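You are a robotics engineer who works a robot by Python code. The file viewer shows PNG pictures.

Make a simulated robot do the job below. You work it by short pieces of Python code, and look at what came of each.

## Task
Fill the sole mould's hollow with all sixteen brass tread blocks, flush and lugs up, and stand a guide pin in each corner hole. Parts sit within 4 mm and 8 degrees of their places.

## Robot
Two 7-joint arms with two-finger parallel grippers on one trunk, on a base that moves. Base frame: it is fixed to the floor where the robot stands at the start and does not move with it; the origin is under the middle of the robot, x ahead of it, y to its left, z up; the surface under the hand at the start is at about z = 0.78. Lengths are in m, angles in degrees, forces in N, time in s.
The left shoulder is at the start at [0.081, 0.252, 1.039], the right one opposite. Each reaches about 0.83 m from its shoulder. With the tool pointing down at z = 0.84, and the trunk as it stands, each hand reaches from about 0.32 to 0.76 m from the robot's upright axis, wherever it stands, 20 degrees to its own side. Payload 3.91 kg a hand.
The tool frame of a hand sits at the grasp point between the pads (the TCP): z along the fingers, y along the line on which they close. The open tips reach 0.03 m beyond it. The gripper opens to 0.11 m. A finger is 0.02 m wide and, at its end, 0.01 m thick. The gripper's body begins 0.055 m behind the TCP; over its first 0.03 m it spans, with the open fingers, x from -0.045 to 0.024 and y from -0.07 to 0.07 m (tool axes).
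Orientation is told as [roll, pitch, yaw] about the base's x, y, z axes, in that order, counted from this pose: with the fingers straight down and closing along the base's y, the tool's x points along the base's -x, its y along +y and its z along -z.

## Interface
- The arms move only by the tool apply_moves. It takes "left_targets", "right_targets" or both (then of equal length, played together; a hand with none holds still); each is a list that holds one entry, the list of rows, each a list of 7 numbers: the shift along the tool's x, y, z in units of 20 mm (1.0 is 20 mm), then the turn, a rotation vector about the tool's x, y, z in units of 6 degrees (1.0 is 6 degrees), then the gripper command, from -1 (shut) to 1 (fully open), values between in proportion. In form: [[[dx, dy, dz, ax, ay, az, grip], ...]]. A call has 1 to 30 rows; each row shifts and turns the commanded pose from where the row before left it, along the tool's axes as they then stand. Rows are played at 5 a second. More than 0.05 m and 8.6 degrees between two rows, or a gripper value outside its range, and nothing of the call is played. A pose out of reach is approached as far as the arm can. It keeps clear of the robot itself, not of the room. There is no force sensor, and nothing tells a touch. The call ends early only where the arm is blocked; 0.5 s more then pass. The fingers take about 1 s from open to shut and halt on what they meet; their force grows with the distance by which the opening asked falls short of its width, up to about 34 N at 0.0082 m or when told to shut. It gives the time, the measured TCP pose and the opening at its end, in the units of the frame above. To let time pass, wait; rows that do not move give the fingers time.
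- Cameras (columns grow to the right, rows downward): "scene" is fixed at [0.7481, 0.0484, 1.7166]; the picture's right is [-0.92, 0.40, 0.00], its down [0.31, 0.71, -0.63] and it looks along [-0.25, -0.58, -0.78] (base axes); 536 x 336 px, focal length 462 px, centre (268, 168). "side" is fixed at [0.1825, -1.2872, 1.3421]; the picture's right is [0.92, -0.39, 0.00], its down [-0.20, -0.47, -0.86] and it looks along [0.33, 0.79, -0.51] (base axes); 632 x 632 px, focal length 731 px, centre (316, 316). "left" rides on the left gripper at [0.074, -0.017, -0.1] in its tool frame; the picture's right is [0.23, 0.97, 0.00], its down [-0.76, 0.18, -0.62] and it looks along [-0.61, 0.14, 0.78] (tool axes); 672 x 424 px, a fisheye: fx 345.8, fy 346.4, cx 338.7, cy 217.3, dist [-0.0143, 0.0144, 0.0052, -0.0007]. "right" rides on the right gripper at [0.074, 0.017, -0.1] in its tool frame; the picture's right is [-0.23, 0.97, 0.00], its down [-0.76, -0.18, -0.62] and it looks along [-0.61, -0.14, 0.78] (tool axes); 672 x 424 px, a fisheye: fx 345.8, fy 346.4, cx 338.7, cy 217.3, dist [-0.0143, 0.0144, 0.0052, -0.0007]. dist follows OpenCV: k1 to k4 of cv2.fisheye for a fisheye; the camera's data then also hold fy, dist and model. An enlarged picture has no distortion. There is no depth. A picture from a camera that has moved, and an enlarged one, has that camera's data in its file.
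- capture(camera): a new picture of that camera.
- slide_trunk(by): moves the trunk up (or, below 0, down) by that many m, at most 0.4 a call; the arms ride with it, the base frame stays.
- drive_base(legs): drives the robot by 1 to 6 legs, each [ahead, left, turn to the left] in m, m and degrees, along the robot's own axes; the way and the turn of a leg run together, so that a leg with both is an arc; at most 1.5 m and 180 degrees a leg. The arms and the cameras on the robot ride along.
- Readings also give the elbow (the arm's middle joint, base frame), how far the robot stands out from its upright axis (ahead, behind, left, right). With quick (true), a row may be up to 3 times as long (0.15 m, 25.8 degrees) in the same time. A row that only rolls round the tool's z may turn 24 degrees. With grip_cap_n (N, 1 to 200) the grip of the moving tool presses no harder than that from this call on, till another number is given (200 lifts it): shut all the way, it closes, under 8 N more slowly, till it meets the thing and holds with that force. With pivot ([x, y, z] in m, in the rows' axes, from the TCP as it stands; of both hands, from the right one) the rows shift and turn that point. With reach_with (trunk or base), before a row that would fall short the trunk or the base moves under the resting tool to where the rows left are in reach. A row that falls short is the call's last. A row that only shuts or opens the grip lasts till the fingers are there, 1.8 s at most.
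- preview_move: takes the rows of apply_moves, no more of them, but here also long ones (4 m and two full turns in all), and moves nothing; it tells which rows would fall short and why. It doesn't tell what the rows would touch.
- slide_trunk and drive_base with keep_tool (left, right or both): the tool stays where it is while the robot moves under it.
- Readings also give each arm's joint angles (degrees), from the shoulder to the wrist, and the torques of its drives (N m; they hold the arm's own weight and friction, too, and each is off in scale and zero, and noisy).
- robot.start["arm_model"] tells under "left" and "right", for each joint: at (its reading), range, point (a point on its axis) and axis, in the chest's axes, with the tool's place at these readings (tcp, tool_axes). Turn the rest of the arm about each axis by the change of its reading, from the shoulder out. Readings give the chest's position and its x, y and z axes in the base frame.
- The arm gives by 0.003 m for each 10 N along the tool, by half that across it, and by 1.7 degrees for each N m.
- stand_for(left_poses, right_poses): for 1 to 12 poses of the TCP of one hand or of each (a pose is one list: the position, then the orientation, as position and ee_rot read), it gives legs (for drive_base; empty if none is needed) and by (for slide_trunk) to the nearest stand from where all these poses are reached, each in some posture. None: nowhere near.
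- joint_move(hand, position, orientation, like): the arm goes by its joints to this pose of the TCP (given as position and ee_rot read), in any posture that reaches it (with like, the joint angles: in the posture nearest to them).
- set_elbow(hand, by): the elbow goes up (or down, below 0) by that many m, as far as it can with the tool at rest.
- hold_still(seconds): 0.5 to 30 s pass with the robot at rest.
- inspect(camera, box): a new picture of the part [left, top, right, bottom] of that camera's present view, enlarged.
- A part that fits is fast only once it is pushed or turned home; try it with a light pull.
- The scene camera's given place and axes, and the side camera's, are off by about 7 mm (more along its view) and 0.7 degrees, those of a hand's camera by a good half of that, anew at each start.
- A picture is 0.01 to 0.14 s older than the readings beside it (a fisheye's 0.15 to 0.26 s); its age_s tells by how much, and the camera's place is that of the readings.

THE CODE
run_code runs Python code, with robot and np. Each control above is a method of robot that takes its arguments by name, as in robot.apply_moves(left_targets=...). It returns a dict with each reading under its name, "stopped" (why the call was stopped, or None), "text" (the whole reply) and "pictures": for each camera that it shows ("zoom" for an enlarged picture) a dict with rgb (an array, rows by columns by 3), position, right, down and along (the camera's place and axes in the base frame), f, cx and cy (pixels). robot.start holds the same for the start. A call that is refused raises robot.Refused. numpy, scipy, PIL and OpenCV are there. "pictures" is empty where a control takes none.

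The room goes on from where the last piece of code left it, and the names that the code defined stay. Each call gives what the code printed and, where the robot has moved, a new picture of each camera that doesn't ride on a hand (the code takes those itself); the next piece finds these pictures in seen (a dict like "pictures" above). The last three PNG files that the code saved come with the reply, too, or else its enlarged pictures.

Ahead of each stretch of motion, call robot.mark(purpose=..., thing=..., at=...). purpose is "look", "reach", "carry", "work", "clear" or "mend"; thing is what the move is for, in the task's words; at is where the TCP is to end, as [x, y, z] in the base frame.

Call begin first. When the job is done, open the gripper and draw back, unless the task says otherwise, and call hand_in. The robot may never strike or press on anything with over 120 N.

Request:
begin()

```text
The code runs in /workdir/runs/start0.
time: 0.0
left_position: [0.4326, -0.0122, 1.125]
left_ee_rot: [0.1, 0.0, 0.0]
left_width: 0.11
left_joint angles: [145.6, 5.7, -68.0, 82.9, 110.9, -115.2, 86.3]
left_joint torques: [14.76, 1.85, 7.91, -2.27, 0.03, -0.02, 0.06]
left_elbow: [0.3866, 0.2584, 1.1696]
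right_position: [0.3999, -0.4626, 1.0576]
right_ee_rot: [0.0, 0.0, 0.1]
right_width: 0.11
right_joint angles: [30.7, 112.2, 22.7, 105.4, 117.0, -101.5, 23.2]
right_joint torques: [7.58, 14.12, 7.47, -3.05, 0.05, -0.01, -0.03]
right_elbow: [0.115, -0.5563, 1.173]
trunk travel left (down, up): [-0.3, 0.214]
robot x, y, heading: [0.0025, 0.001, -0.1]
stands out: [0.483, 0.316, 0.328, 0.631]
chest position: [0.0639, 0.0001, 1.0488]
chest axes: [[0.8328, 0.0, -0.5536], [0.0, 1.0, 0.0], [0.5536, 0.0, 0.8328]]
at 0 s; pictures: scene, side
```

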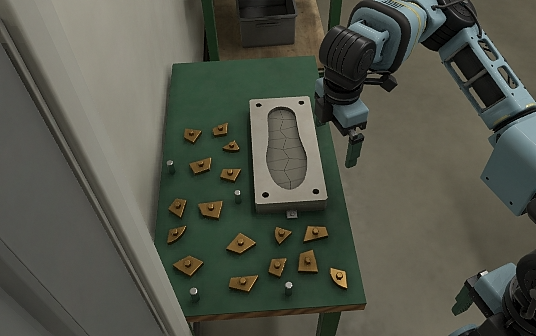

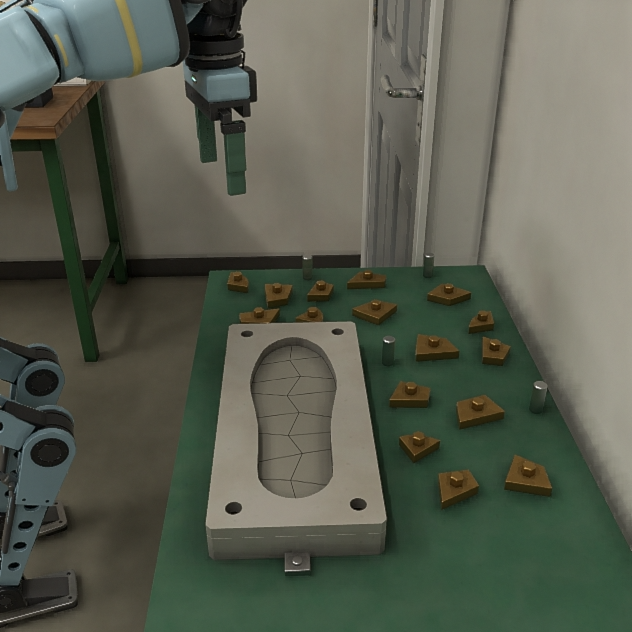

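```python
import numpy as np, cv2, json
from PIL import Image
print(robot.start.keys())
for k,v in robot.start['pictures'].items():
    print(k,{a:(b if a!='rgb' else b.shape) for a,b in v.items()})
print(robot.start['arm_model'])
z=robot.inspect(camera='scene',box=[150,80,370,320])
print(z['text'])
print({a:(b if a!='rgb' else b.shape) for a,b in z['pictures']['zoom'].items()})
Z1=z['pictures']['zoom']
z=robot.inspect(camera='side',box=[190,240,570,600])
Z2=z['pictures']['zoom']
print({a:(b if a!='rgb' else b.shape) for a,b in z['pictures']['zoom'].items()})
```

```text
dict_keys(['stopped', 'text', 'time', 'left_position', 'left_ee_rot', 'left_width', 'left_joint angles', 'left_joint torques', 'left_elbow', 'right_position', 'right_ee_rot', 'right_width', 'right_joint angles', 'right_joint torques', 'right_elbow', 'trunk travel left (down, up)', 'robot x, y, heading', 'stands out', 'chest position', 'chest axes', 'pictures', 'arm_model'])
scene {'position': array([0.7481, 0.0484, 1.7166]), 'right': array([-0.9186,  0.3953,  0.    ]), 'down': array([ 0.3067,  0.7126, -0.631 ]), 'along': array([-0.2494, -0.5796, -0.7758]), 'f': 461.6, 'cx': 268.0, 'cy': 168.0, 'age_s': 0.107, 'rgb': (336, 536, 3)}
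right {'position': array([ 0.3267, -0.4446,  1.158 ]), 'right': array([0.228 , 0.9736, 0.0013]), 'down': array([ 0.7614, -0.1792,  0.6229]), 'along': array([ 0.6067, -0.1411, -0.7823]), 'f': 345.8, 'cx': 338.7, 'cy': 217.3, 'fy': 346.4, 'dist': array([-0.0143,  0.0144,  0.0052, -0.0007]), 'model': 'fisheye', 'age_s': 0.166, 'rgb': (424, 672, 3)}
left {'position': array([ 0.3579, -0.031 ,  1.2238]), 'right': array([-0.2279,  0.9737,  0.0016]), 'down': array([0.7615, 0.1771, 0.6236]), 'along': array([ 0.6068,  0.1433, -0.7817]), 'f': 345.8, 'cx': 338.7, 'cy': 217.3, 'fy': 346.4, 'dist': array([-0.0143,  0.0144,  0.0052, -0.0007]), 'model': 'fisheye', 'age_s': 0.18, 'rgb': (424, 672, 3)}
side {'position': array([ 0.1825, -1.2872,  1.3421]), 'right': array([ 0.9217, -0.388 ,  0.    ]), 'down': array([-0.1994, -0.4737, -0.8578]), 'along': array([ 0.3328,  0.7906, -0.514 ]), 'f': 730.9, 'cx': 316.0, 'cy': 316.0, 'age_s': 0.117, 'rgb': (632, 632, 3)}
{'left': {'at': [145.61, 5.72, -67.98, 82.92, 110.9, -115.17, 86.27], 'range': [[-66.0, 170.0], [-23.0, 147.0], [-147.0, 147.0], [2.0, 144.0], [-164.0, 164.0], [-115.0, 115.0], [-172.0, 172.0]], 'point': [[0.02, 0.182, 0.0], [0.02, 0.252, 0.0], [0.0761, 0.262, 0.082], [0.1993, 0.2575, 0.2819], [0.1987, 0.1751, 0.3433], [0.1599, -0.0135, 0.4242], [0.1903, -0.0135, 0.3784]], 'axis': [[0.0, -1.0, 0.0], [-0.8252, 0.0, 0.5648], [-0.562, -0.0997, -0.8211], [0.7861, -0.3731, -0.4928], [0.1859, 0.9031, -0.3872], [-0.8311, -0.0657, -0.5523], [-0.5535, 0.0001, 0.8329]], 'slides': [False, False, False, False, False, False, False], 'tcp': [0.2651, -0.0135, 0.266], 'tool_axes': [[-0.8329, -0.0006, -0.5535], [-0.0004, 1.0, -0.0004], [0.5535, -0.0001, -0.8329]]}, 'right': {'at': [30.71, 112.16, 22.67, 105.36, 117.02, -101.47, 23.16], 'range': [[-66.0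, 170.0], [-23.0, 147.0], [-147.0, 147.0], [2.0, 144.0], [-164.0, 164.0], [-115.0, 115.0], [-172.0, 172.0]], 'point': [[0.02, -0.182, 0.0], [0.02, -0.252, 0.0], [0.0008, -0.3445, 0.0324], [-0.0258, -0.5558, 0.1313], [0.0364, -0.5436, 0.2122], [0.1702, -0.4631, 0.351], [0.2006, -0.4631, 0.3052]], 'axis': [[0.0, -1.0, 0.0], [-0.8597, 0.0, -0.5107], [-0.1927, -0.9261, 0.3243], [-0.7678, 0.3481, 0.5378], [0.6402, 0.3855, 0.6645], [0.3275, -0.9194, 0.2179], [0.5538, -0.0001, -0.8327]], 'slides': [False, False, False, False, False, False, False], 'tcp': [0.2754, -0.4631, 0.1928], 'tool_axes': [[-0.8327, 0.0, -0.5538], [0.0001, 1.0, -0.0001], [0.5538, -0.0001, -0.8327]]}}
1.40 times; it has an f, cx and cy of its own
{'position': array([0.7481, 0.0484, 1.7166]), 'right': array([-0.9186,  0.3953,  0.    ]), 'down': array([ 0.3067,  0.7126, -0.631 ]), 'along': array([-0.2494, -0.5796, -0.7758]), 'f': 646.2, 'cx': 279.2, 'cy': 123.2, 'age_s': 0.107, 'rgb': (336, 536, 3)}
{'position': array([ 0.1825, -1.2872,  1.3421]), 'right': array([ 0.9217, -0.388 ,  0.    ]), 'down': array([-0.1994, -0.4737, -0.8578]), 'along': array([ 0.3328,  0.7906, -0.514 ]), 'f': 1215.5, 'cx': 209.6, 'cy': 143.0, 'age_s': 0.117, 'rgb': (632, 632, 3)}
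at 0 s; pictures: 002_zoom.png, 003_zoom.png
```

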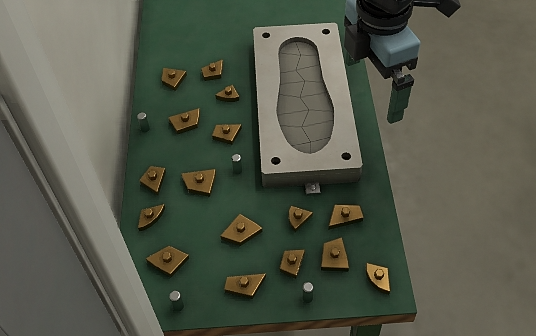

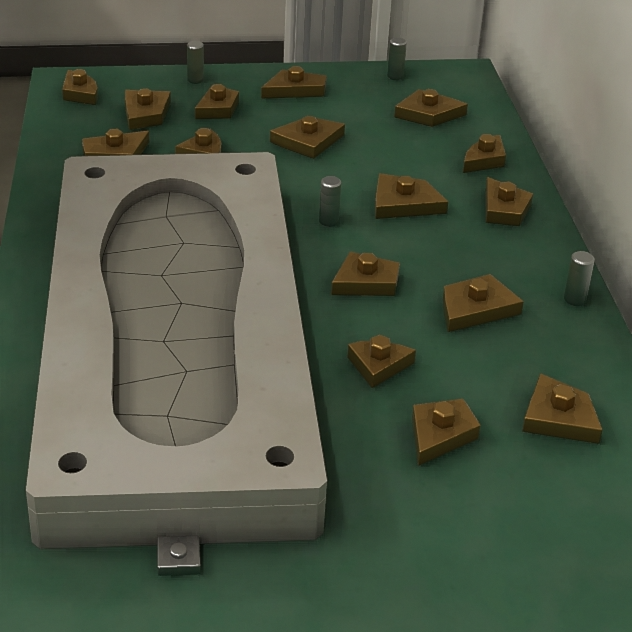

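```python
def cam_R(p): return np.stack([p['right'],p['down'],p['along']],0)
def proj(p,X):
    X=np.asarray(X,float); sh=X.shape[:-1]
    c=(X.reshape(-1,3)-p['position'])@cam_R(p).T
    if p.get('model')=='fisheye':
        r=np.hypot(c[:,0],c[:,1]); th=np.arctan2(r,c[:,2]); k=p['dist']
        td=th*(1+k[0]*th**2+k[1]*th**4+k[2]*th**6+k[3]*th**8)
        s=td/np.maximum(r,1e-12)
        u=p['f']*c[:,0]*s+p['cx']; v=p['fy']*c[:,1]*s+p['cy']
    else:
        u=p['f']*c[:,0]/c[:,2]+p['cx']; v=p.get('fy',p['f'])*c[:,1]/c[:,2]+p['cy']
    return np.stack([u,v],-1).reshape(sh+(2,))
def ray(p,uv):
    uv=np.asarray(uv,float).reshape(-1,2)
    x=(uv[:,0]-p['cx'])/p['f']; y=(uv[:,1]-p['cy'])/p.get('fy',p['f'])
    if p.get('model')=='fisheye':
        td=np.hypot(x,y); th=td.copy(); k=p['dist']
        for _ in range(12):
            f=th*(1+k[0]*th**2+k[1]*th**4+k[2]*th**6+k[3]*th**8)-td
            d=1+3*k[0]*th**2+5*k[1]*th**4+7*k[2]*th**6+9*k[3]*th**8
            th-=f/d
        s=np.sin(th)/np.maximum(td,1e-12)
        c=np.stack([x*s,y*s,np.cos(th)],-1)
    else:
        c=np.stack([x,y,np.ones_like(x)],-1); c/=np.linalg.norm(c,axis=1)[:,None]
    return c@cam_R(p)
def onz(p,uv,z):
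    d=ray(p,uv); t=(z-p['position'][2])/d[:,2]
    return p['position']+d*t[:,None]
def rect(p,z,x0,x1,y0,y1,res=0.0005):
    # picture: up=+x, left=+y
    xs=np.arange(x1,x0,-res); ys=np.arange(y1,y0,-res)
    X,Y=np.meshgrid(xs,ys,indexing='ij')
    uv=proj(p,np.stack([X,Y,np.full_like(X,z)],-1)).astype(np.float32)
    return cv2.remap(p['rgb'],uv[...,0]-0.5*0,uv[...,1]-0.5*0,cv2.INTER_CUBIC)
def save(a,n): Image.fromarray(a).save(n)
sc=robot.start['pictures']['scene']; sd=robot.start['pictures']['side']
print(onz(sc,[[258,106],[301,103],[315,191],[265,195]],0.83))
print(onz(sd,[[233,508],[358,504],[337,331],[246,333]][::1],0.83))
print(onz(sc,[[339,277],[194,294],[170,166],[220,129]],0.79))
save(robot.start['pictures']['left']['rgb'],'l.png')
save(robot.start['pictures']['right']['rgb'],'r.png')
save(np.concatenate([rect(Z1,0.79,0.3,0.9,-0.85,0.0,0.001),rect(Z2,0.79,0.3,0.9,-0.85,0.0,0.001)],0),'t.png')
```

```text
[[ 0.40080454 -0.82900089  0.83      ]
 [ 0.28571665 -0.79268979  0.83      ]
 [ 0.38823916 -0.50497678  0.83      ]
 [ 0.50210809 -0.54122867  0.83      ]]
[[ 0.30423493 -0.79526355  0.83      ]
 [ 0.41565421 -0.83656838  0.83      ]
 [ 0.52465804 -0.54571054  0.83      ]
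 [ 0.41257153 -0.50388267  0.83      ]]
[[ 0.42921118 -0.30280962  0.79      ]
 [ 0.73009706 -0.38991554  0.79      ]
 [ 0.68133122 -0.75060342  0.79      ]
 [ 0.5175156  -0.82487923  0.79      ]]
at 0 s; pictures: l.png, r.png, t.png
```

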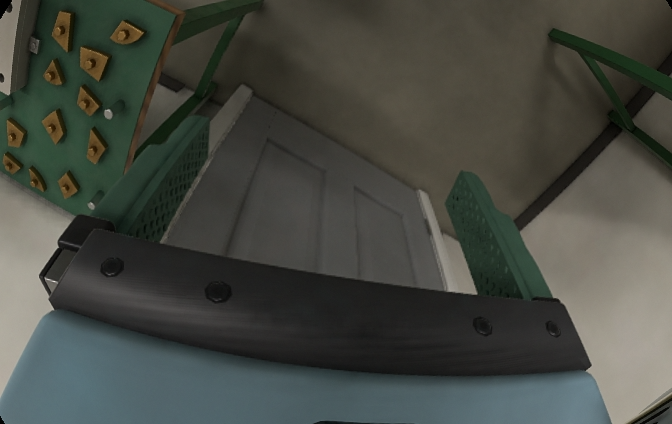

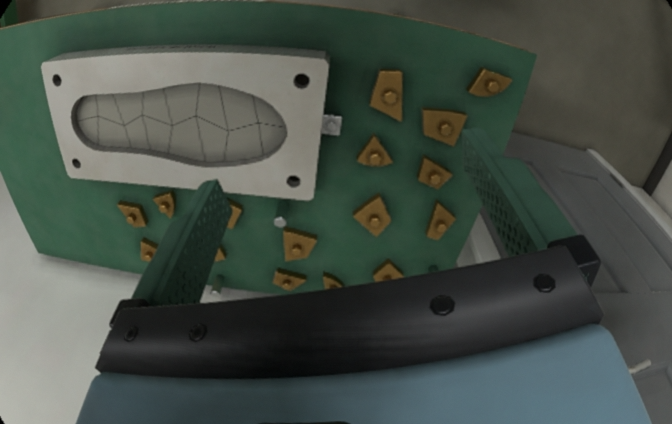

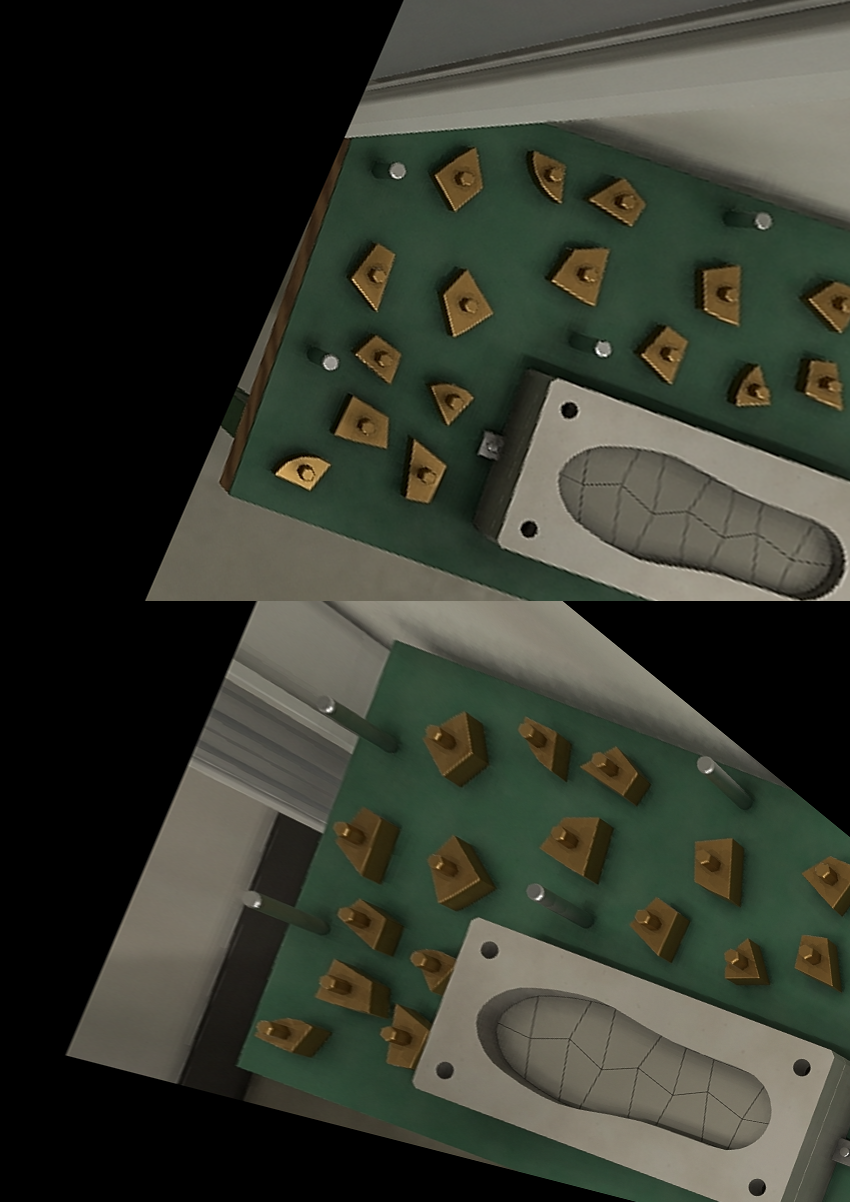

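```python
import time
def zoom(cam,box):
    return robot.inspect(camera=cam,box=[int(round(b)) for b in box])['pictures']['zoom']
def mosaic(cam,base,box,k,size):
    W,H=size; tw,th=W/k,H/k
    x0,y0,x1,y1=box
    nx=int(np.ceil((x1-x0)/(tw*0.95))); ny=int(np.ceil((y1-y0)/(th*0.95)))
    tiles=[]
    for j in range(ny):
        for i in range(nx):
            l=x0+(x1-x0-tw)*(i/max(nx-1,1)); t=y0+(y1-y0-th)*(j/max(ny-1,1))
            tiles.append(zoom(cam,[l,t,l+tw,t+th]))
    return tiles
t=time.time()
T_sc=mosaic('scene',sc,[150,85,365,310],6,(536,336))
print(len(T_sc),time.time()-t)
for p in T_sc[:3]: print({a:(b if a!='rgb' else b.shape) for a,b in p.items()})
T_sd=mosaic('side',sd,[195,245,570,585],6,(632,632))
print(len(T_sd),time.time()-t)
z=zoom('right',[100,70,212,141]); print({a:(b if a!='rgb' else b.shape) for a,b in z.items()})
save(z['rgb'],'a.png'); save(T_sc[7]['rgb'],'b.png'); save(T_sd[5]['rgb'],'c.png')
```

```text
15 6.1968159675598145
{'position': array([0.7481, 0.0484, 1.7166]), 'right': array([-0.9186,  0.3953,  0.    ]), 'down': array([ 0.3067,  0.7126, -0.631 ]), 'along': array([-0.2494, -0.5796, -0.7758]), 'f': 2769.5, 'cx': 709.0, 'cy': 498.0, 'age_s': 0.107, 'rgb': (336, 536, 3)}
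{'position': array([0.7481, 0.0484, 1.7166]), 'right': array([-0.9186,  0.3953,  0.    ]), 'down': array([ 0.3067,  0.7126, -0.631 ]), 'along': array([-0.2494, -0.5796, -0.7758]), 'f': 2769.5, 'cx': 331.0, 'cy': 498.0, 'age_s': 0.107, 'rgb': (336, 536, 3)}
{'position': array([0.7481, 0.0484, 1.7166]), 'right': array([-0.9186,  0.3953,  0.    ]), 'down': array([ 0.3067,  0.7126, -0.631 ]), 'along': array([-0.2494, -0.5796, -0.7758]), 'f': 2769.5, 'cx': -47.0, 'cy': 498.0, 'age_s': 0.107, 'rgb': (336, 536, 3)}
16 15.18327283859253
{'position': array([ 0.3267, -0.4446,  1.158 ]), 'right': array([0.228 , 0.9736, 0.0013]), 'down': array([ 0.7614, -0.1792,  0.6229]), 'along': array([ 0.6067, -0.1411, -0.7823]), 'f': 1325.2, 'cx': 1190.5, 'cy': 858.7, 'age_s': 0.166, 'rgb': (672, 672, 3)}
at 0 s; pictures: a.png, b.png, c.png
```

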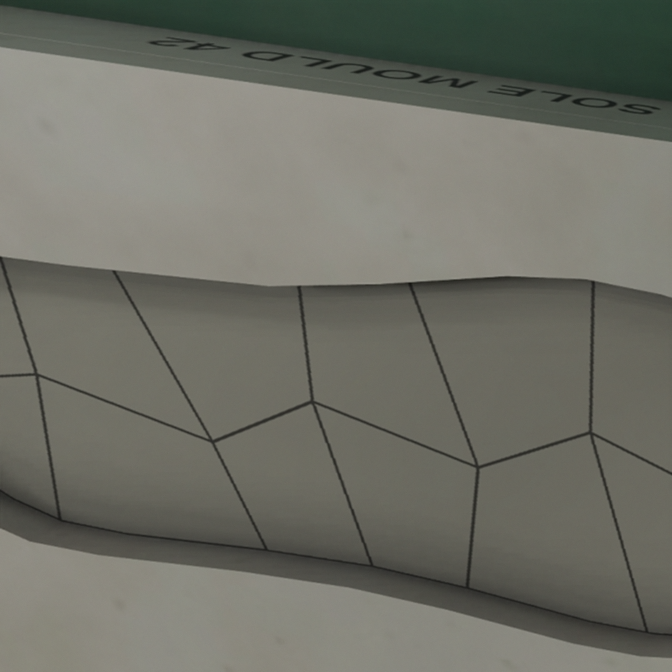

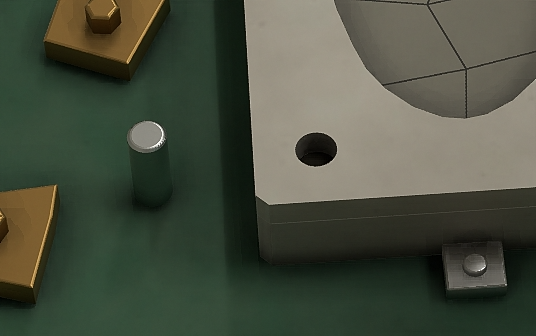

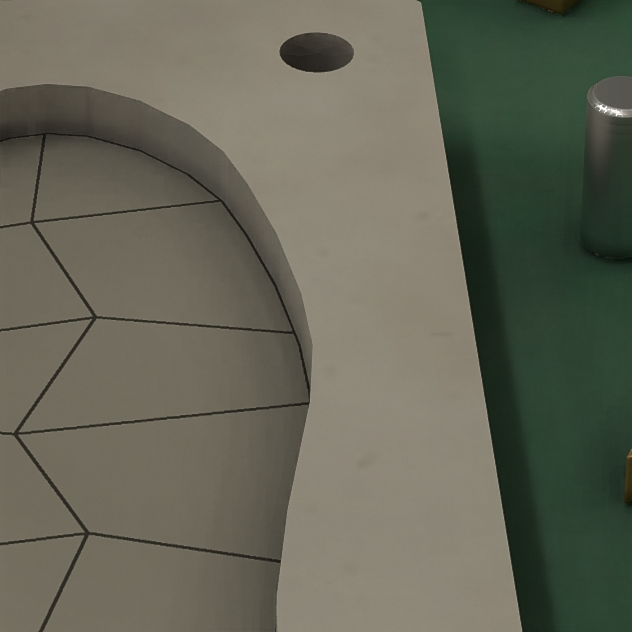

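```python
def stitch(tiles,f=None):
    if f is None: f=max(t['f'] for t in tiles)
    ext=[]
    for t in tiles:
        h,w=t['rgb'].shape[:2]
        ext.append([(-t['cx'])/t['f'],(-t['cy'])/t['f'],(w-t['cx'])/t['f'],(h-t['cy'])/t['f']])
    ext=np.array(ext); a=ext[:,0].min(); b=ext[:,1].min(); W=int((ext[:,2].max()-a)*f); H=int((ext[:,3].max()-b)*f)
    cx=-a*f; cy=-b*f
    acc=np.zeros((H,W,3),np.float32); ww=np.zeros((H,W),np.float32)
    for t in tiles:
        h,w=t['rgb'].shape[:2]; s=f/t['f']
        # continuous coords: pixel i covers i..i+1 ; array index = coord-0.5
        M=np.array([[s,0,cx-0.5-s*(t['cx']-0.5)],[0,s,cy-0.5-s*(t['cy']-0.5)]])
        yy,xx=np.mgrid[0:h,0:w]; wt=np.minimum(np.minimum(xx,w-1-xx),np.minimum(yy,h-1-yy)).astype(np.float32)
        wt=np.clip(wt-1,0,None)**2+1e-6
        im=cv2.warpAffine(t['rgb'].astype(np.float32),M,(W,H),flags=cv2.INTER_LINEAR,borderMode=cv2.BORDER_REPLICATE)
        wv=cv2.warpAffine(wt,M,(W,H),flags=cv2.INTER_LINEAR)
        acc+=im*wv[...,None]; ww+=wv
    out={k:tiles[0][k] for k in ('position','right','down','along')}
    out.update(f=f,cx=cx,cy=cy,rgb=np.clip(acc/np.maximum(ww,1e-9)[...,None],0,255).astype(np.uint8))
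    return out
SC=stitch(T_sc); SD=stitch(T_sd)
print(SC['rgb'].shape,SD['rgb'].shape)
T_r=[]
for t in (45,110,175,240):
    for l in range(35,500,70):
        T_r.append(zoom('right',[l,t,l+80,t+80]))
print([round(t['f']) for t in T_r])
R0=stitch(T_r,1700)
print(R0['rgb'].shape)
save(SC['rgb'],'a.png'); save(SD['rgb'],'b.png'); save(R0['rgb'],'c.png')
```

```text
(1350, 1292, 3) (2046, 2263, 3)
[1145, 1646, 2118, 2343, 2430, 2245, 1916, 1333, 1864, 2350, 2507, 2507, 2507, 2136, 1473, 2022, 2494, 2507, 2507, 2507, 2289, 1345, 1878, 2365, 2507, 2507, 2507, 2152]
(2282, 3533, 3)
at 0 s; pictures: a.png
```

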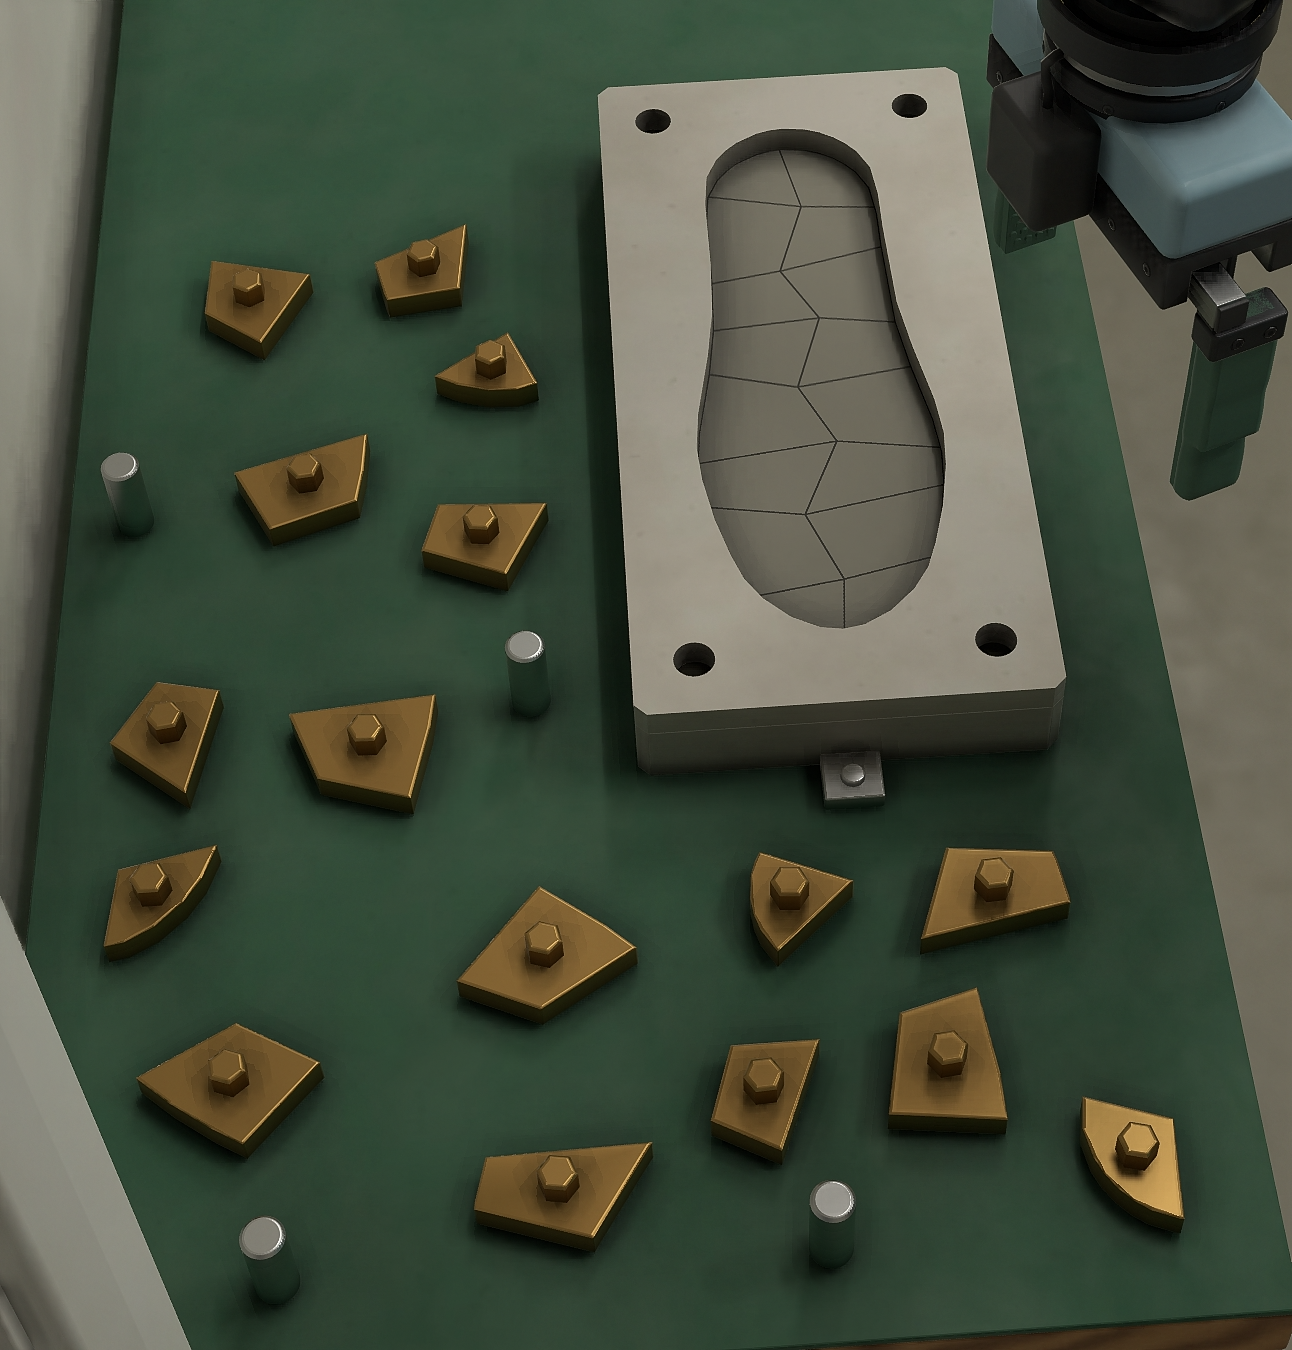

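View /workdir/runs/start0/b.png

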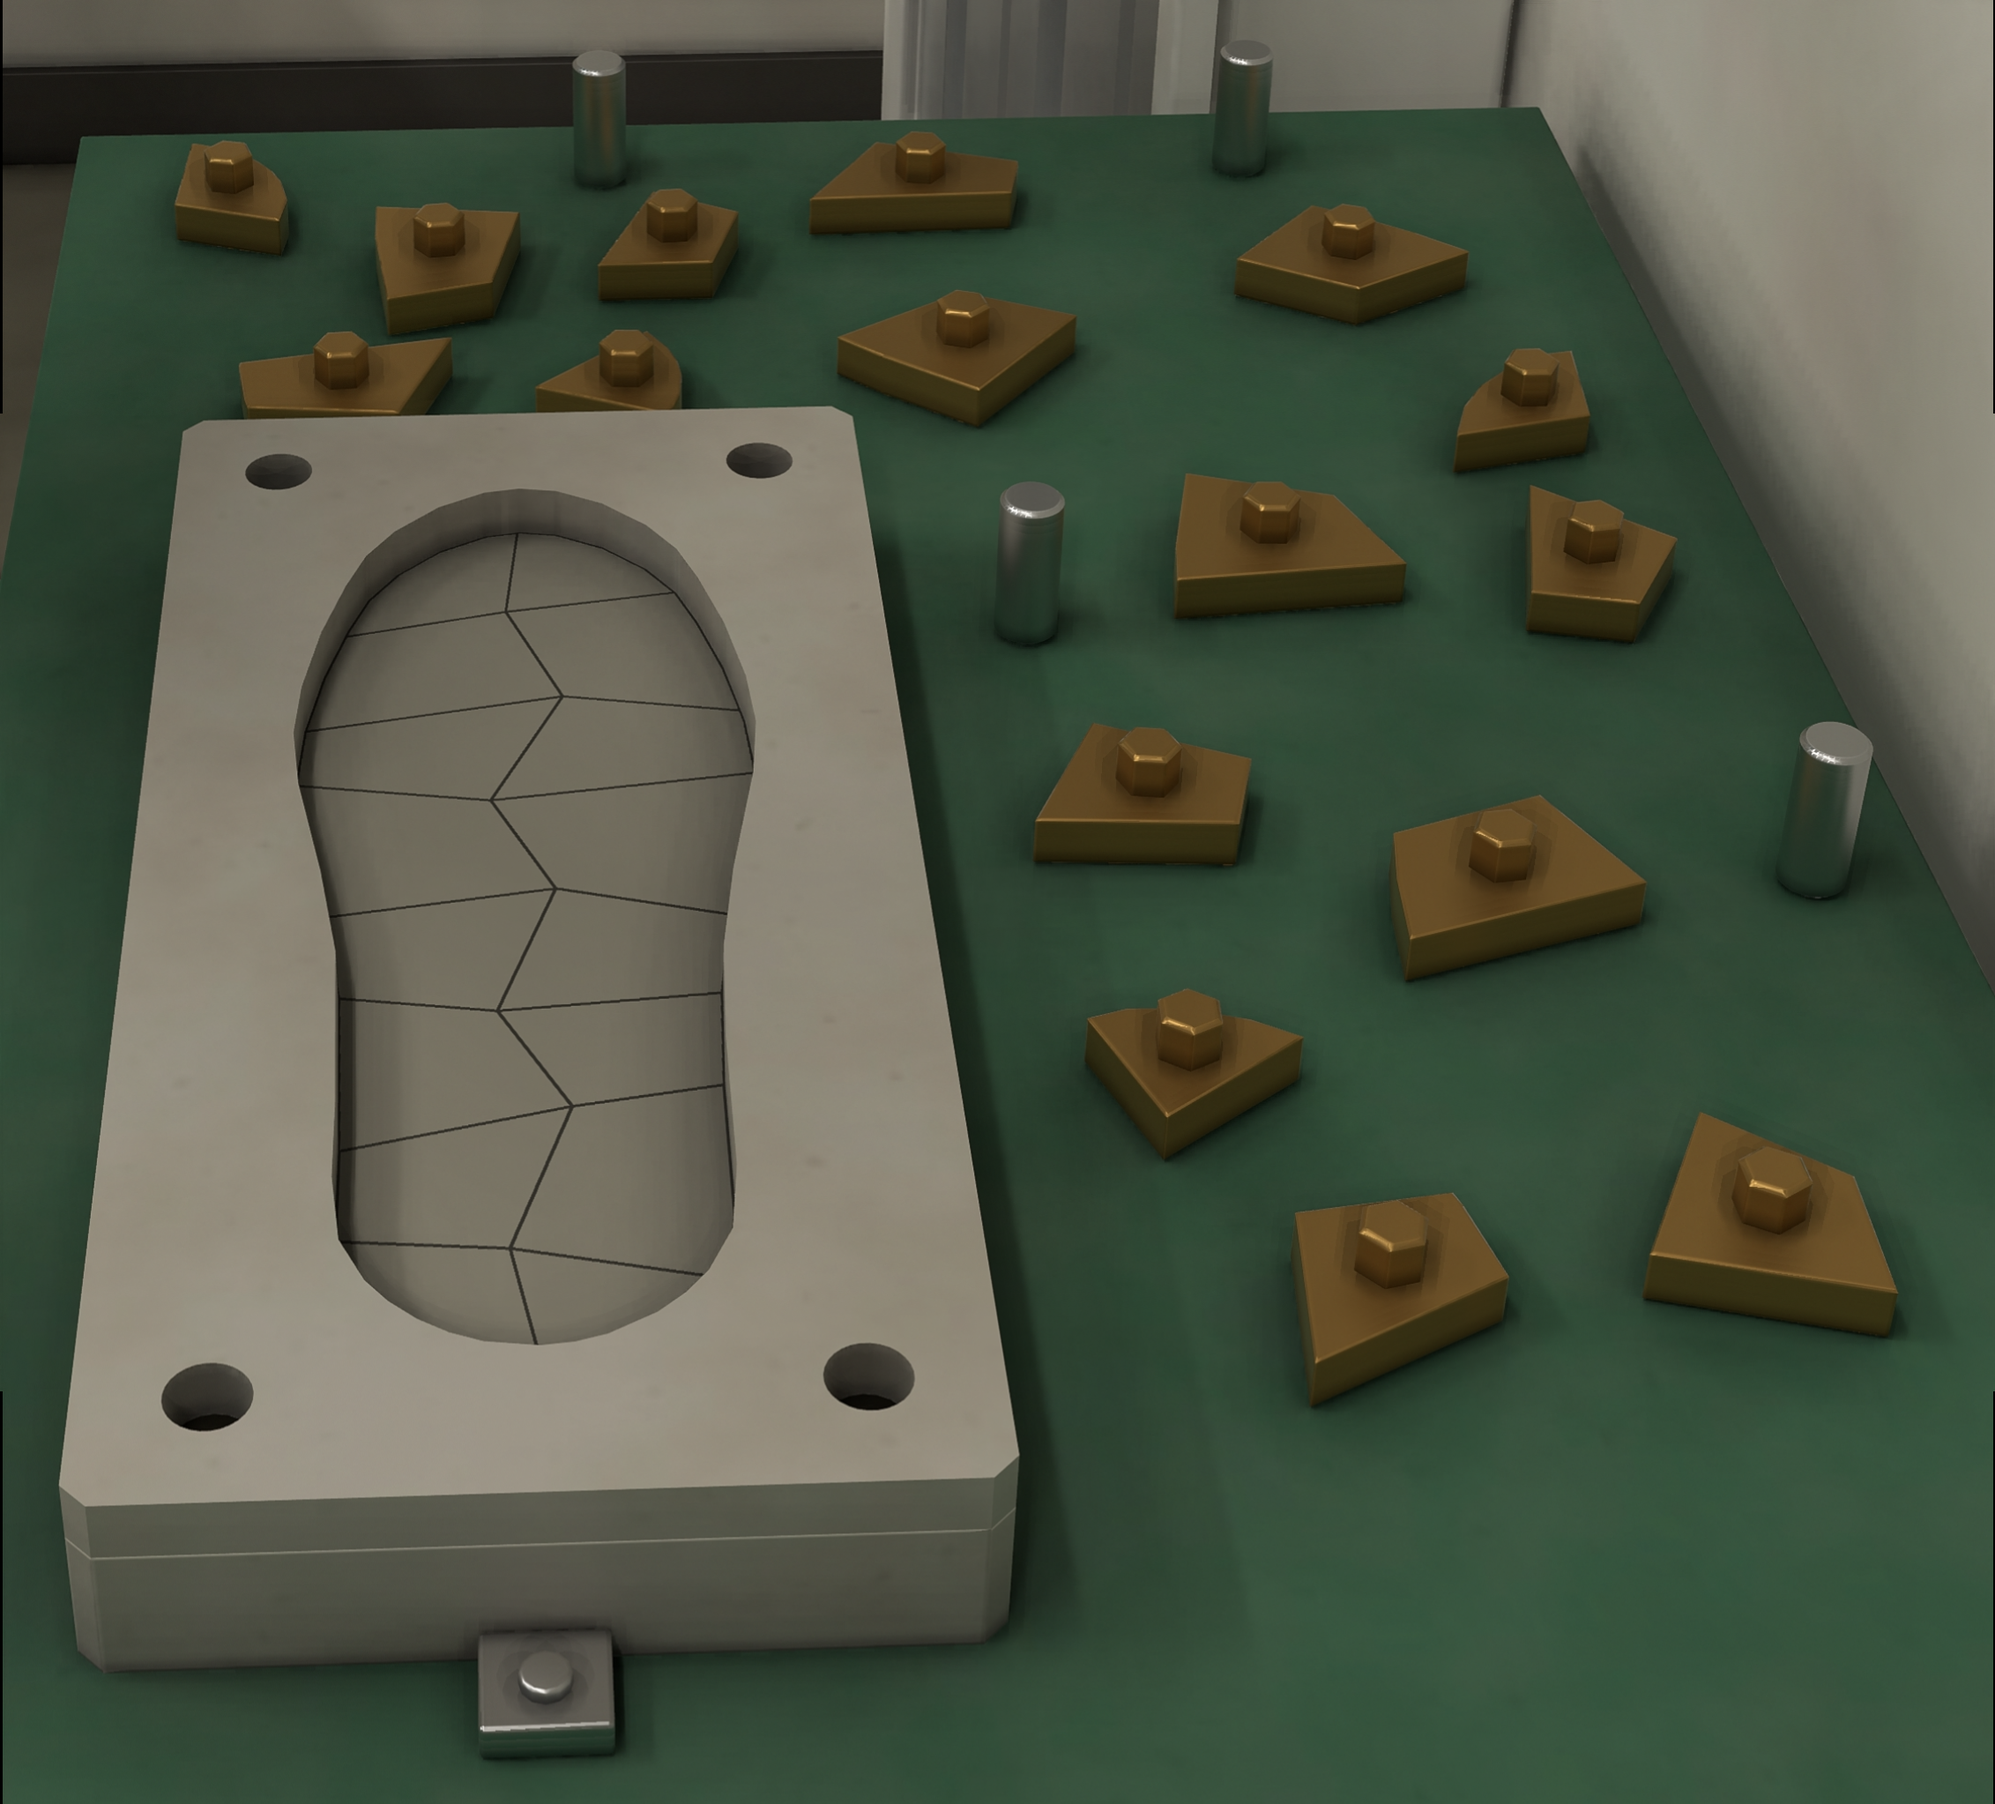

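View /workdir/runs/start0/c.png

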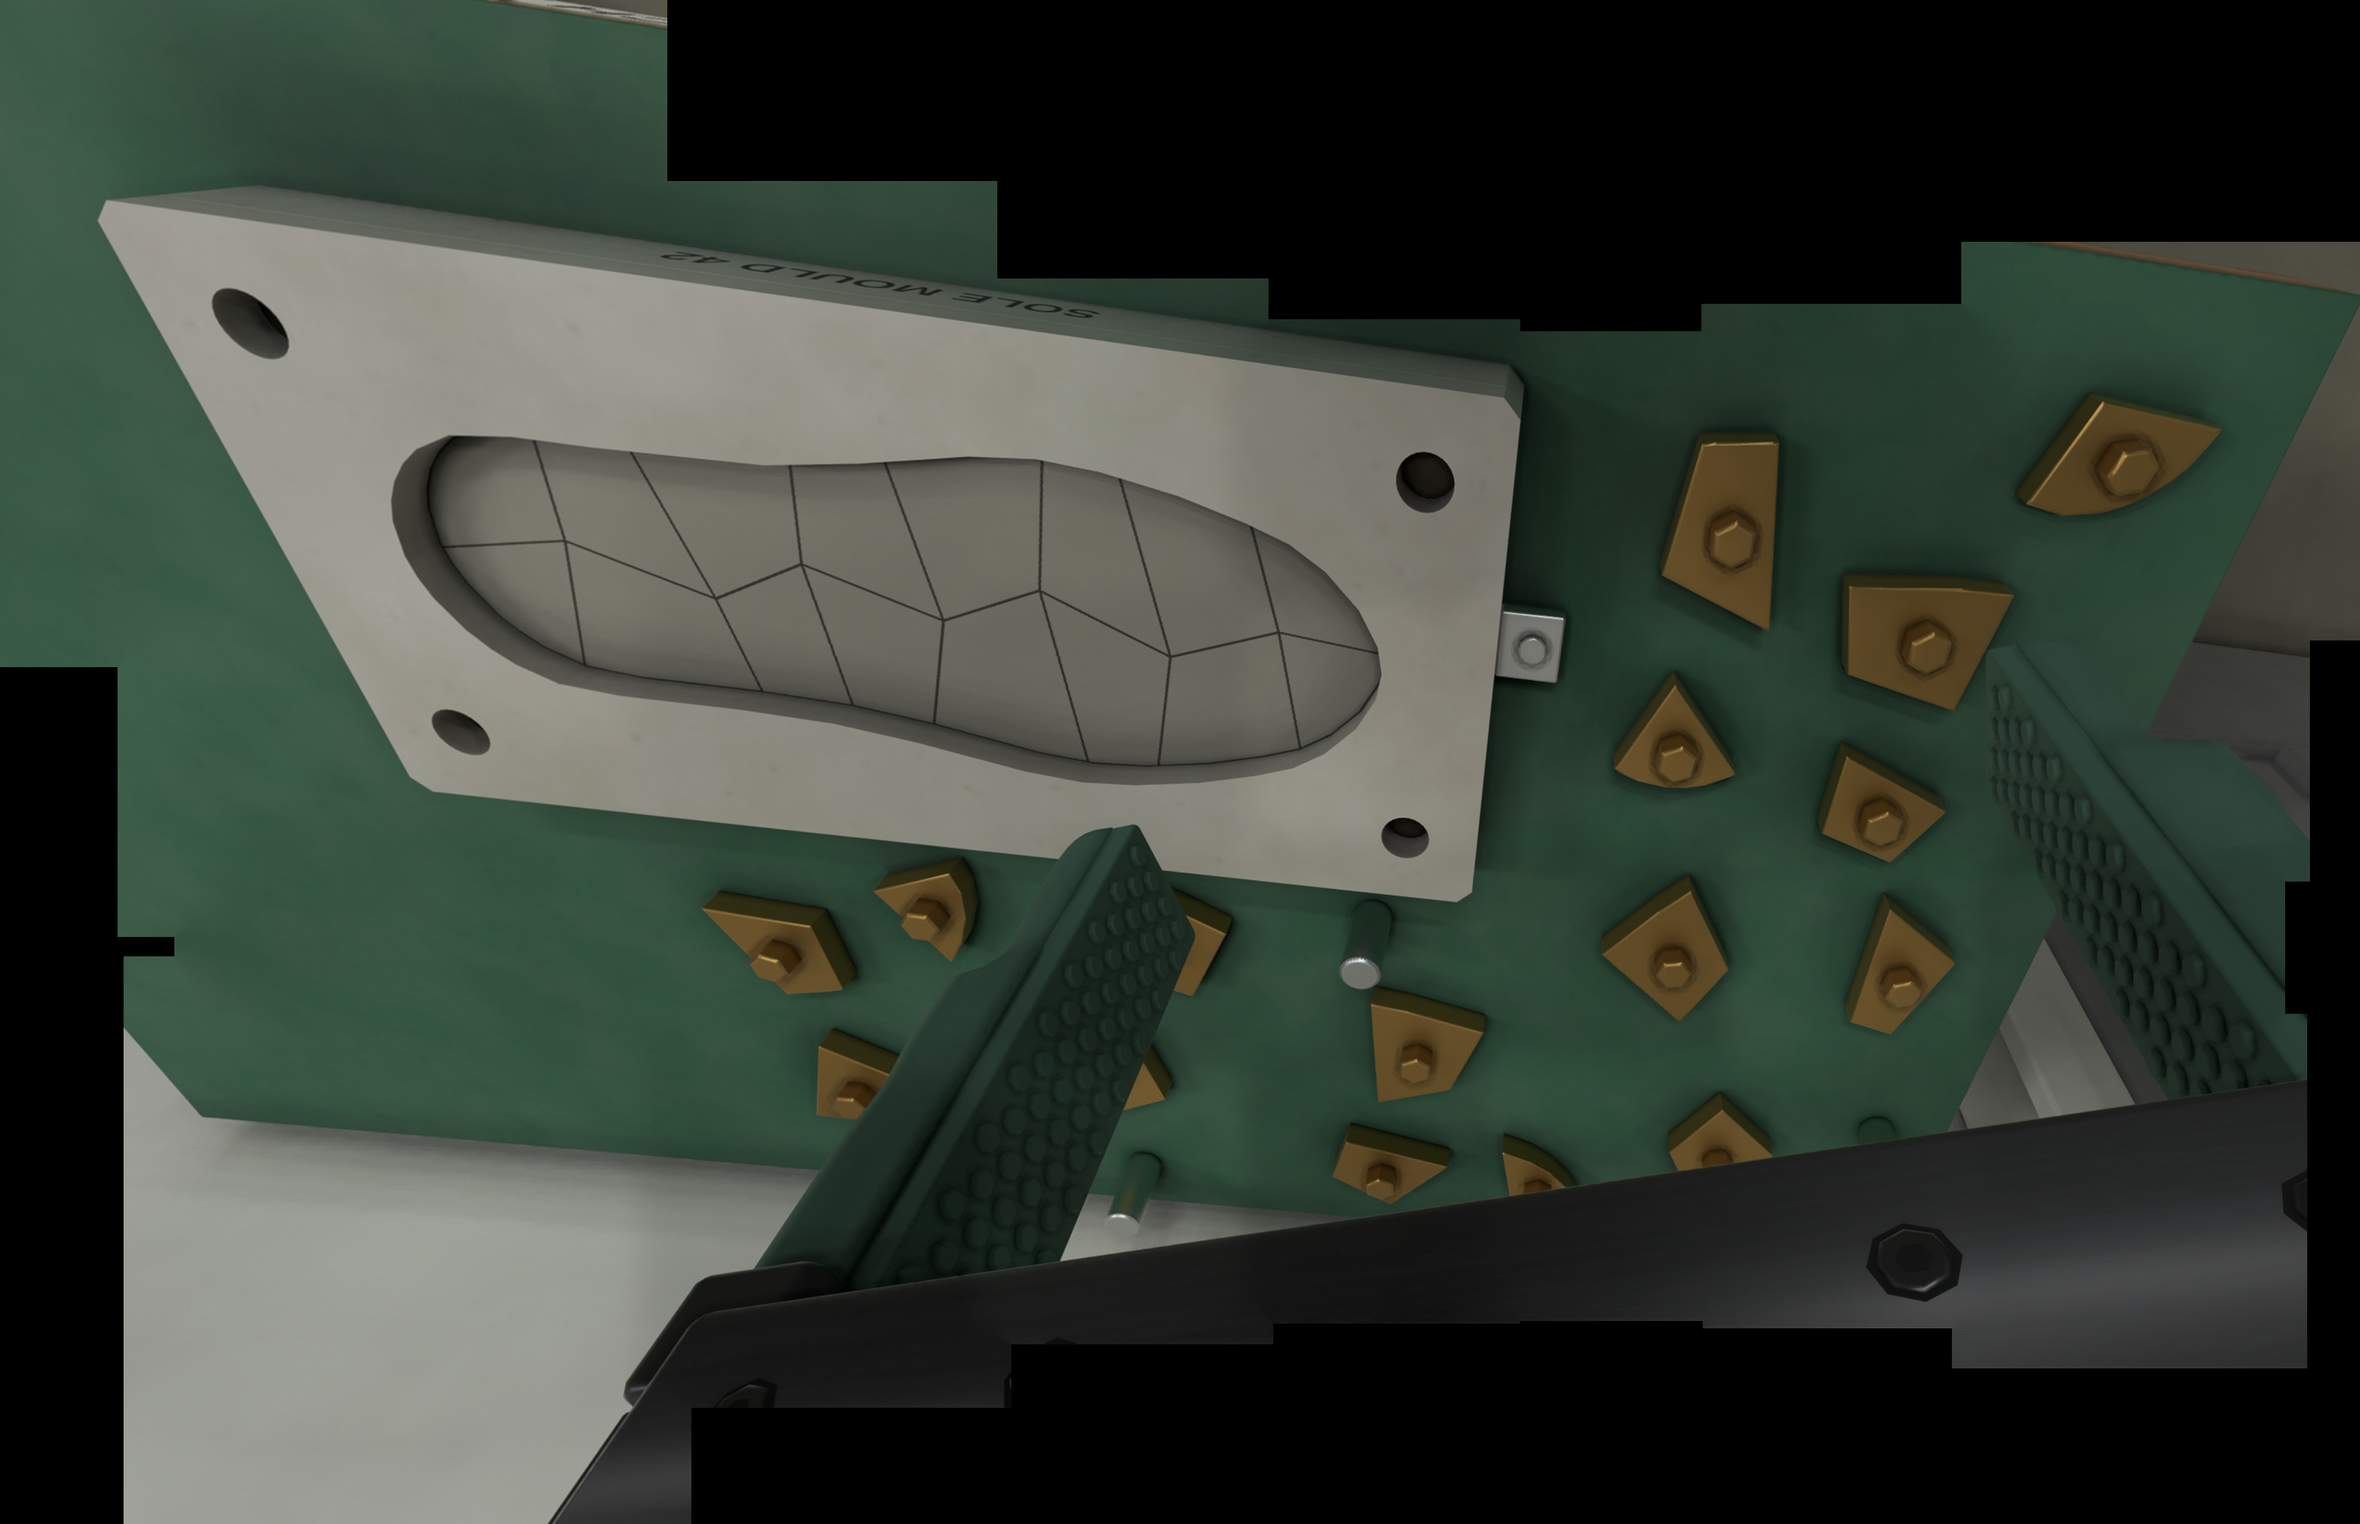

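```python
from scipy.optimize import least_squares
from scipy.spatial.transform import Rotation as Rot
ksd=2263/2016; kr=3533/2385
oSC={'H1':(653,121),'H2':(909,105.5),'H3':(996,639.5),'H4':(694,659.5),'J1':(801,206),'J2':(781,271),'J3':(819,318),'J4':(798,386),'J5':(837,441),'J6':(806,514),'J7':(844,579),'P0':(120,466),'P1':(525,645),'P2':(262,1236),'P3':(832,1199)}
oSD={'H1':(878,1391),'H2':(209.5,1411),'H3':(281.5,476.5),'H4':(767.5,465),'J1':(516,1261),'J2':(578,1118),'J3':(503,1021),'J4':(562,898),'J5':(496,808),'J6':(569,704),'J7':(511,618),'P0':(1856,749),'P1':(1043,503),'P2':(1260,52),'P3':(605,63)}
oR0={'H1':(466,739),'H2':(253,326),'H3':(1440,487),'H4':(1420,846),'J1':(571,547),'J2':(724,605),'J3':(810,570),'J4':(954,627),'J5':(1051,597),'J6':(1183,663),'J7':(1292,639),'P1':(1374,984)}
BSC={0:[(212,262),(312,274),(263,342),(205,315)],1:[(375,264),(466,225),(462,289),(387,300)],2:[(436,377),(508,334),(537,383)],3:[(235,472),(367,435),(358,502),(271,529)],4:[(437,505),(547,503),(506,573),(422,550)],5:[(158,683),(220,690),(186,791),(111,743)],6:[(290,715),(436,695),(411,797),(319,779)],7:[(118,870),(217,846),(104,948)],8:[(540,887),(636,948),(540,1008),(458,982)],9:[(760,853),(853,881),(778,950)],10:[(946,848),(1053,852),(1070,901),(921,938)],11:[(236,1024),(321,1062),(244,1144),(137,1079)],12:[(485,1158),(652,1143),(594,1238),(474,1210)],13:[(731,1046),(819,1040),(781,1149),(711,1119)],14:[(901,1012),(976,989),(1006,1118),(889,1114)],15:[(1083,1098),(1173,1119),(1183,1218)]}
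LSC=[(248,281),(423,251),(490,351),(305,466),(481,517),(166,715),(366,727),(151,878),(544,937),(790,880),(994,872),(227,1065),(558,1171),(763,1073),(947,1046),(1138,1138)]
N=None
BSD={0:[(1916,1304),(1668,1267),(1718,1124),(1874,1189)],1:[(1524,1290),(1330,1376),(1309,1226),(1469,1205)],2:[(1316,1048),(1179,1127),(1099,1029)],3:[(1663,890),(1425,947),(1409,842),(1557,804)],4:[(1253,831),(1047,828),(1105,731),(1264,767)],5:[(1656,609),(1548,598),(1546,490),(1694,544)],6:[(1420,569),(1190,585),(1199,478),(1349,501)],7:[(1606,419),(1473,440),(1588,354)],8:[(990,393),(847,341),N,(1088,319)],11:[(1373,291),(1250,262),(1326,208),(1483,254)],12:[(1023,194),(820,202),(885,144),(1029,163)],13:[(720,264),(606,268),N,(745,213)],14:[(496,286),(392,302),(380,209),(525,214)],15:[(284,222),(177,206),(195,145)]}
LSD={0:(1793,1181),1:(1408,1236),2:(1203,1020),3:(1519,838),4:(1161,753),5:(1613,521),6:(1284,502),7:(1547,366),8:(973,306),9:(633,347),10:(344,349),11:(1363,219),12:(930,144),13:(679,203),14:(443,218),15:(231,153)}
BR0={10:[(1680,581),(1721,449),(1798,447),(1788,637)],14:[(1868,682),(1869,593),(2035,601),(1975,717)],15:[(2048,509),(2126,406),(2245,434)],9:[(1632,776),(1692,692),(1754,783)],13:[(1842,843),(1867,764),(1966,821),(1910,871)],8:[(1619,964),(1706,900),(1746,980),(1697,1032)],12:[(1870,1033),(1911,919),(1975,974),(1911,1045)],6:[(1393,1113),(1386,1015),(1499,1043),(1465,1101)],1:[(796,1004),(709,918),(819,936),(852,999)]}
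for o,B in ((oSC,BSC),(oSD,BSD),(oR0,BR0)):
    for b,l in B.items():
        for i,q in enumerate(l):
            if q is not None: o[f'B{b}_{i}']=q
for b,q in enumerate(LSC): oSC[f'L{b}']=q
for b,q in LSD.items(): oSD[f'L{b}']=q
# table-level points (bottom corners)
oSC.update({'T0':(262,358),'T1':(411,813),'T2':(540,1024)})
oSD.update({'T3':(1661,1311),'T4':(1188,625),'T5':(1045,871),'T6':(1422,991)})
def adj(p,d):
    q=dict(p); R=Rot.from_rotvec(d[3:]).as_matrix()
    q['position']=p['position']+d[:3]
    M=cam_R(p); U,_,Vt=np.linalg.svd(M); M=U@Vt
    q['right'],q['down'],q['along']=(R@M.T).T
    return q
names=[n for n in oSC if n[0]!='T']
grp='HJPBL'; z0=np.array([0.83,0.815,0.82,0.79,0.80])
same={'T0':'B0_2','T1':'B6_2','T2':'B8_2','T3':'B0_1','T4':'B6_1','T5':'B4_1','T6':'B3_1'}
xy0=np.array([onz(SC,oSC[n],z0[grp.index(n[0])])[0,:2] for n in names])
views=[(SC,oSC,1,1.0),(SD,oSD,ksd,1.3),(R0,oR0,kr,1.5)]
def unpack(x):
    cams=[adj(v[0],x[6*i:6*i+6]) for i,v in enumerate(views)]
    zs=x[18:24]; xy=x[24:].reshape(-1,2)
    P={n:np.r_[xy[i],zs[grp.index(n[0])]] for i,n in enumerate(names)}
    for t,n in same.items(): P[t]=np.r_[P[n][:2],zs[5]]
    return cams,zs,P
def res(x):
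    cams,zs,P=unpack(x); r=[]
    for c,(v,o,k,s) in zip(cams,views):
        r.append(((proj(c,np.array([P[n] for n in o]))-np.array(list(o.values()))*k)/s).ravel())
    for i,(a,b) in enumerate(((.005,.007),(.005,.007),(.0025,.004))):
        r.append(x[6*i:6*i+3]/a); r.append(x[6*i+3:6*i+6]/b)
    return np.concatenate(r)
s=least_squares(res,np.r_[np.zeros(18),z0,0.78,xy0.ravel()],x_scale=0.001)
cams,zs,P=unpack(s.x)
np.set_printoptions(precision=4,suppress=True,linewidth=160)
print(np.sqrt(np.mean(s.fun**2)),np.abs(s.fun).max()); print(s.x[:18].reshape(3,6)); print(dict(zip('HJPBLT',zs.round(4))))
for n in names:
    if n[0] in 'HJPL': print(n,P[n])
print([np.linalg.norm(P[a]-P[b]) for a,b in (('H1','H2'),('H2','H3'),('H3','H4'),('H4','H1'))])
SC1,SD1,R01=cams
```

```text
0.5645805656715789 3.0883952916643693
[[ 0.0081  0.001  -0.0067 -0.0093 -0.0203 -0.0125]
 [ 0.0001  0.0007  0.0018 -0.0051  0.0048  0.0054]
 [-0.0021 -0.0004  0.0012 -0.0063  0.0055  0.0046]]
{'H': np.float64(0.8243), 'J': np.float64(0.8115), 'P': np.float64(0.8209), 'B': np.float64(0.7941), 'L': np.float64(0.8047), 'T': np.float64(0.7823)}
H1 [ 0.4127 -0.8342  0.8243]
H2 [ 0.3007 -0.7927  0.8243]
H3 [ 0.4076 -0.5035  0.8243]
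H4 [ 0.5197 -0.5448  0.8243]
J1 [ 0.3691 -0.7662  0.8115]
J2 [ 0.3948 -0.7331  0.8115]
J3 [ 0.3913 -0.7001  0.8115]
J4 [ 0.4172 -0.6673  0.8115]
J5 [ 0.4152 -0.6324  0.8115]
J6 [ 0.4443 -0.602   0.8115]
J7 [ 0.4444 -0.5647  0.8115]
P0 [ 0.6974 -0.7405  0.8209]
P1 [ 0.5769 -0.5818  0.8209]
P2 [ 0.7503 -0.3876  0.8209]
P3 [ 0.5677 -0.3188  0.8209]
L0 [ 0.6127 -0.8361  0.8047]
L1 [ 0.5341 -0.82    0.8047]
L2 [ 0.5287 -0.7488  0.8047]
L3 [ 0.624  -0.7216  0.8047]
L4 [ 0.5659 -0.6634  0.8047]
L5 [ 0.7166 -0.6221  0.8047]
L6 [ 0.6456 -0.5827  0.8047]
L7 [ 0.7438 -0.5518  0.8047]
L8 [ 0.617  -0.4648  0.8047]
L9 [ 0.5231 -0.4488  0.8047]
L10 [ 0.4513 -0.4196  0.8047]
L11 [ 0.7412 -0.4636  0.8047]
L12 [ 0.6476 -0.3752  0.8047]
L13 [ 0.5659 -0.3797  0.8047]
L14 [ 0.5007 -0.3617  0.8047]
L15 [ 0.4563 -0.3013  0.8047]
[np.float64(0.11941909473762219), np.float64(0.30835129367782177), np.float64(0.11945365986368747), np.float64(0.30853676200817526)]
at 0 s; pictures: none, as the robot has not moved
```

```python
Hs=np.array([P[f'H{i}'] for i in (1,2,3,4)])
MO=Hs.mean(0)[:2]; u=(Hs[2]+Hs[3]-Hs[0]-Hs[1])[:2]; u/=np.linalg.norm(u); v=np.array([u[1],-u[0]])
# work frame W: a = away from the robot (v), b = toward toe (u); right-handed
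WY=np.degrees(np.arctan2(v[1],v[0])); print(MO,u,v,WY)
def w2b(q):
    q=np.asarray(q,float); return MO+q[...,0:1]*v+q[...,1:2]*u
def b2w(p):
    p=np.asarray(p,float)[...,:2]-MO; return np.stack([p@v,p@u],-1)
def samp(p,X,img=None):
    uv=(proj(p,X)-0.5).astype(np.float32)
    return cv2.remap(p['rgb'] if img is None else img,uv[...,0],uv[...,1],cv2.INTER_LINEAR)
def rectw(p,z,a0,a1,b0,b1,res):
    # picture: right=+a, up=+b
    A,B=np.meshgrid(np.arange(a0,a1-1e-9,res)+res/2,np.arange(b1,b0+1e-9,-res)-res/2)
    xy=w2b(np.stack([A,B],-1))
    return samp(p,np.concatenate([xy,np.full(A.shape+(1,),z)],-1))
zH,zJ,zP,zB,zL,zT=zs
im=[rectw(c,zJ,-0.07,0.07,-0.16,0.16,0.00025) for c in (R01,SD1,SC1)]+[rectw(R01,zH,-0.07,0.07,-0.16,0.16,0.00025)]
save(np.concatenate(im,1),'a.png')
```

```text
[ 0.4102 -0.6688] [0.3467 0.938 ] [ 0.938  -0.3467] -20.28472069829044
at 0 s; pictures: none, as the robot has not moved
```

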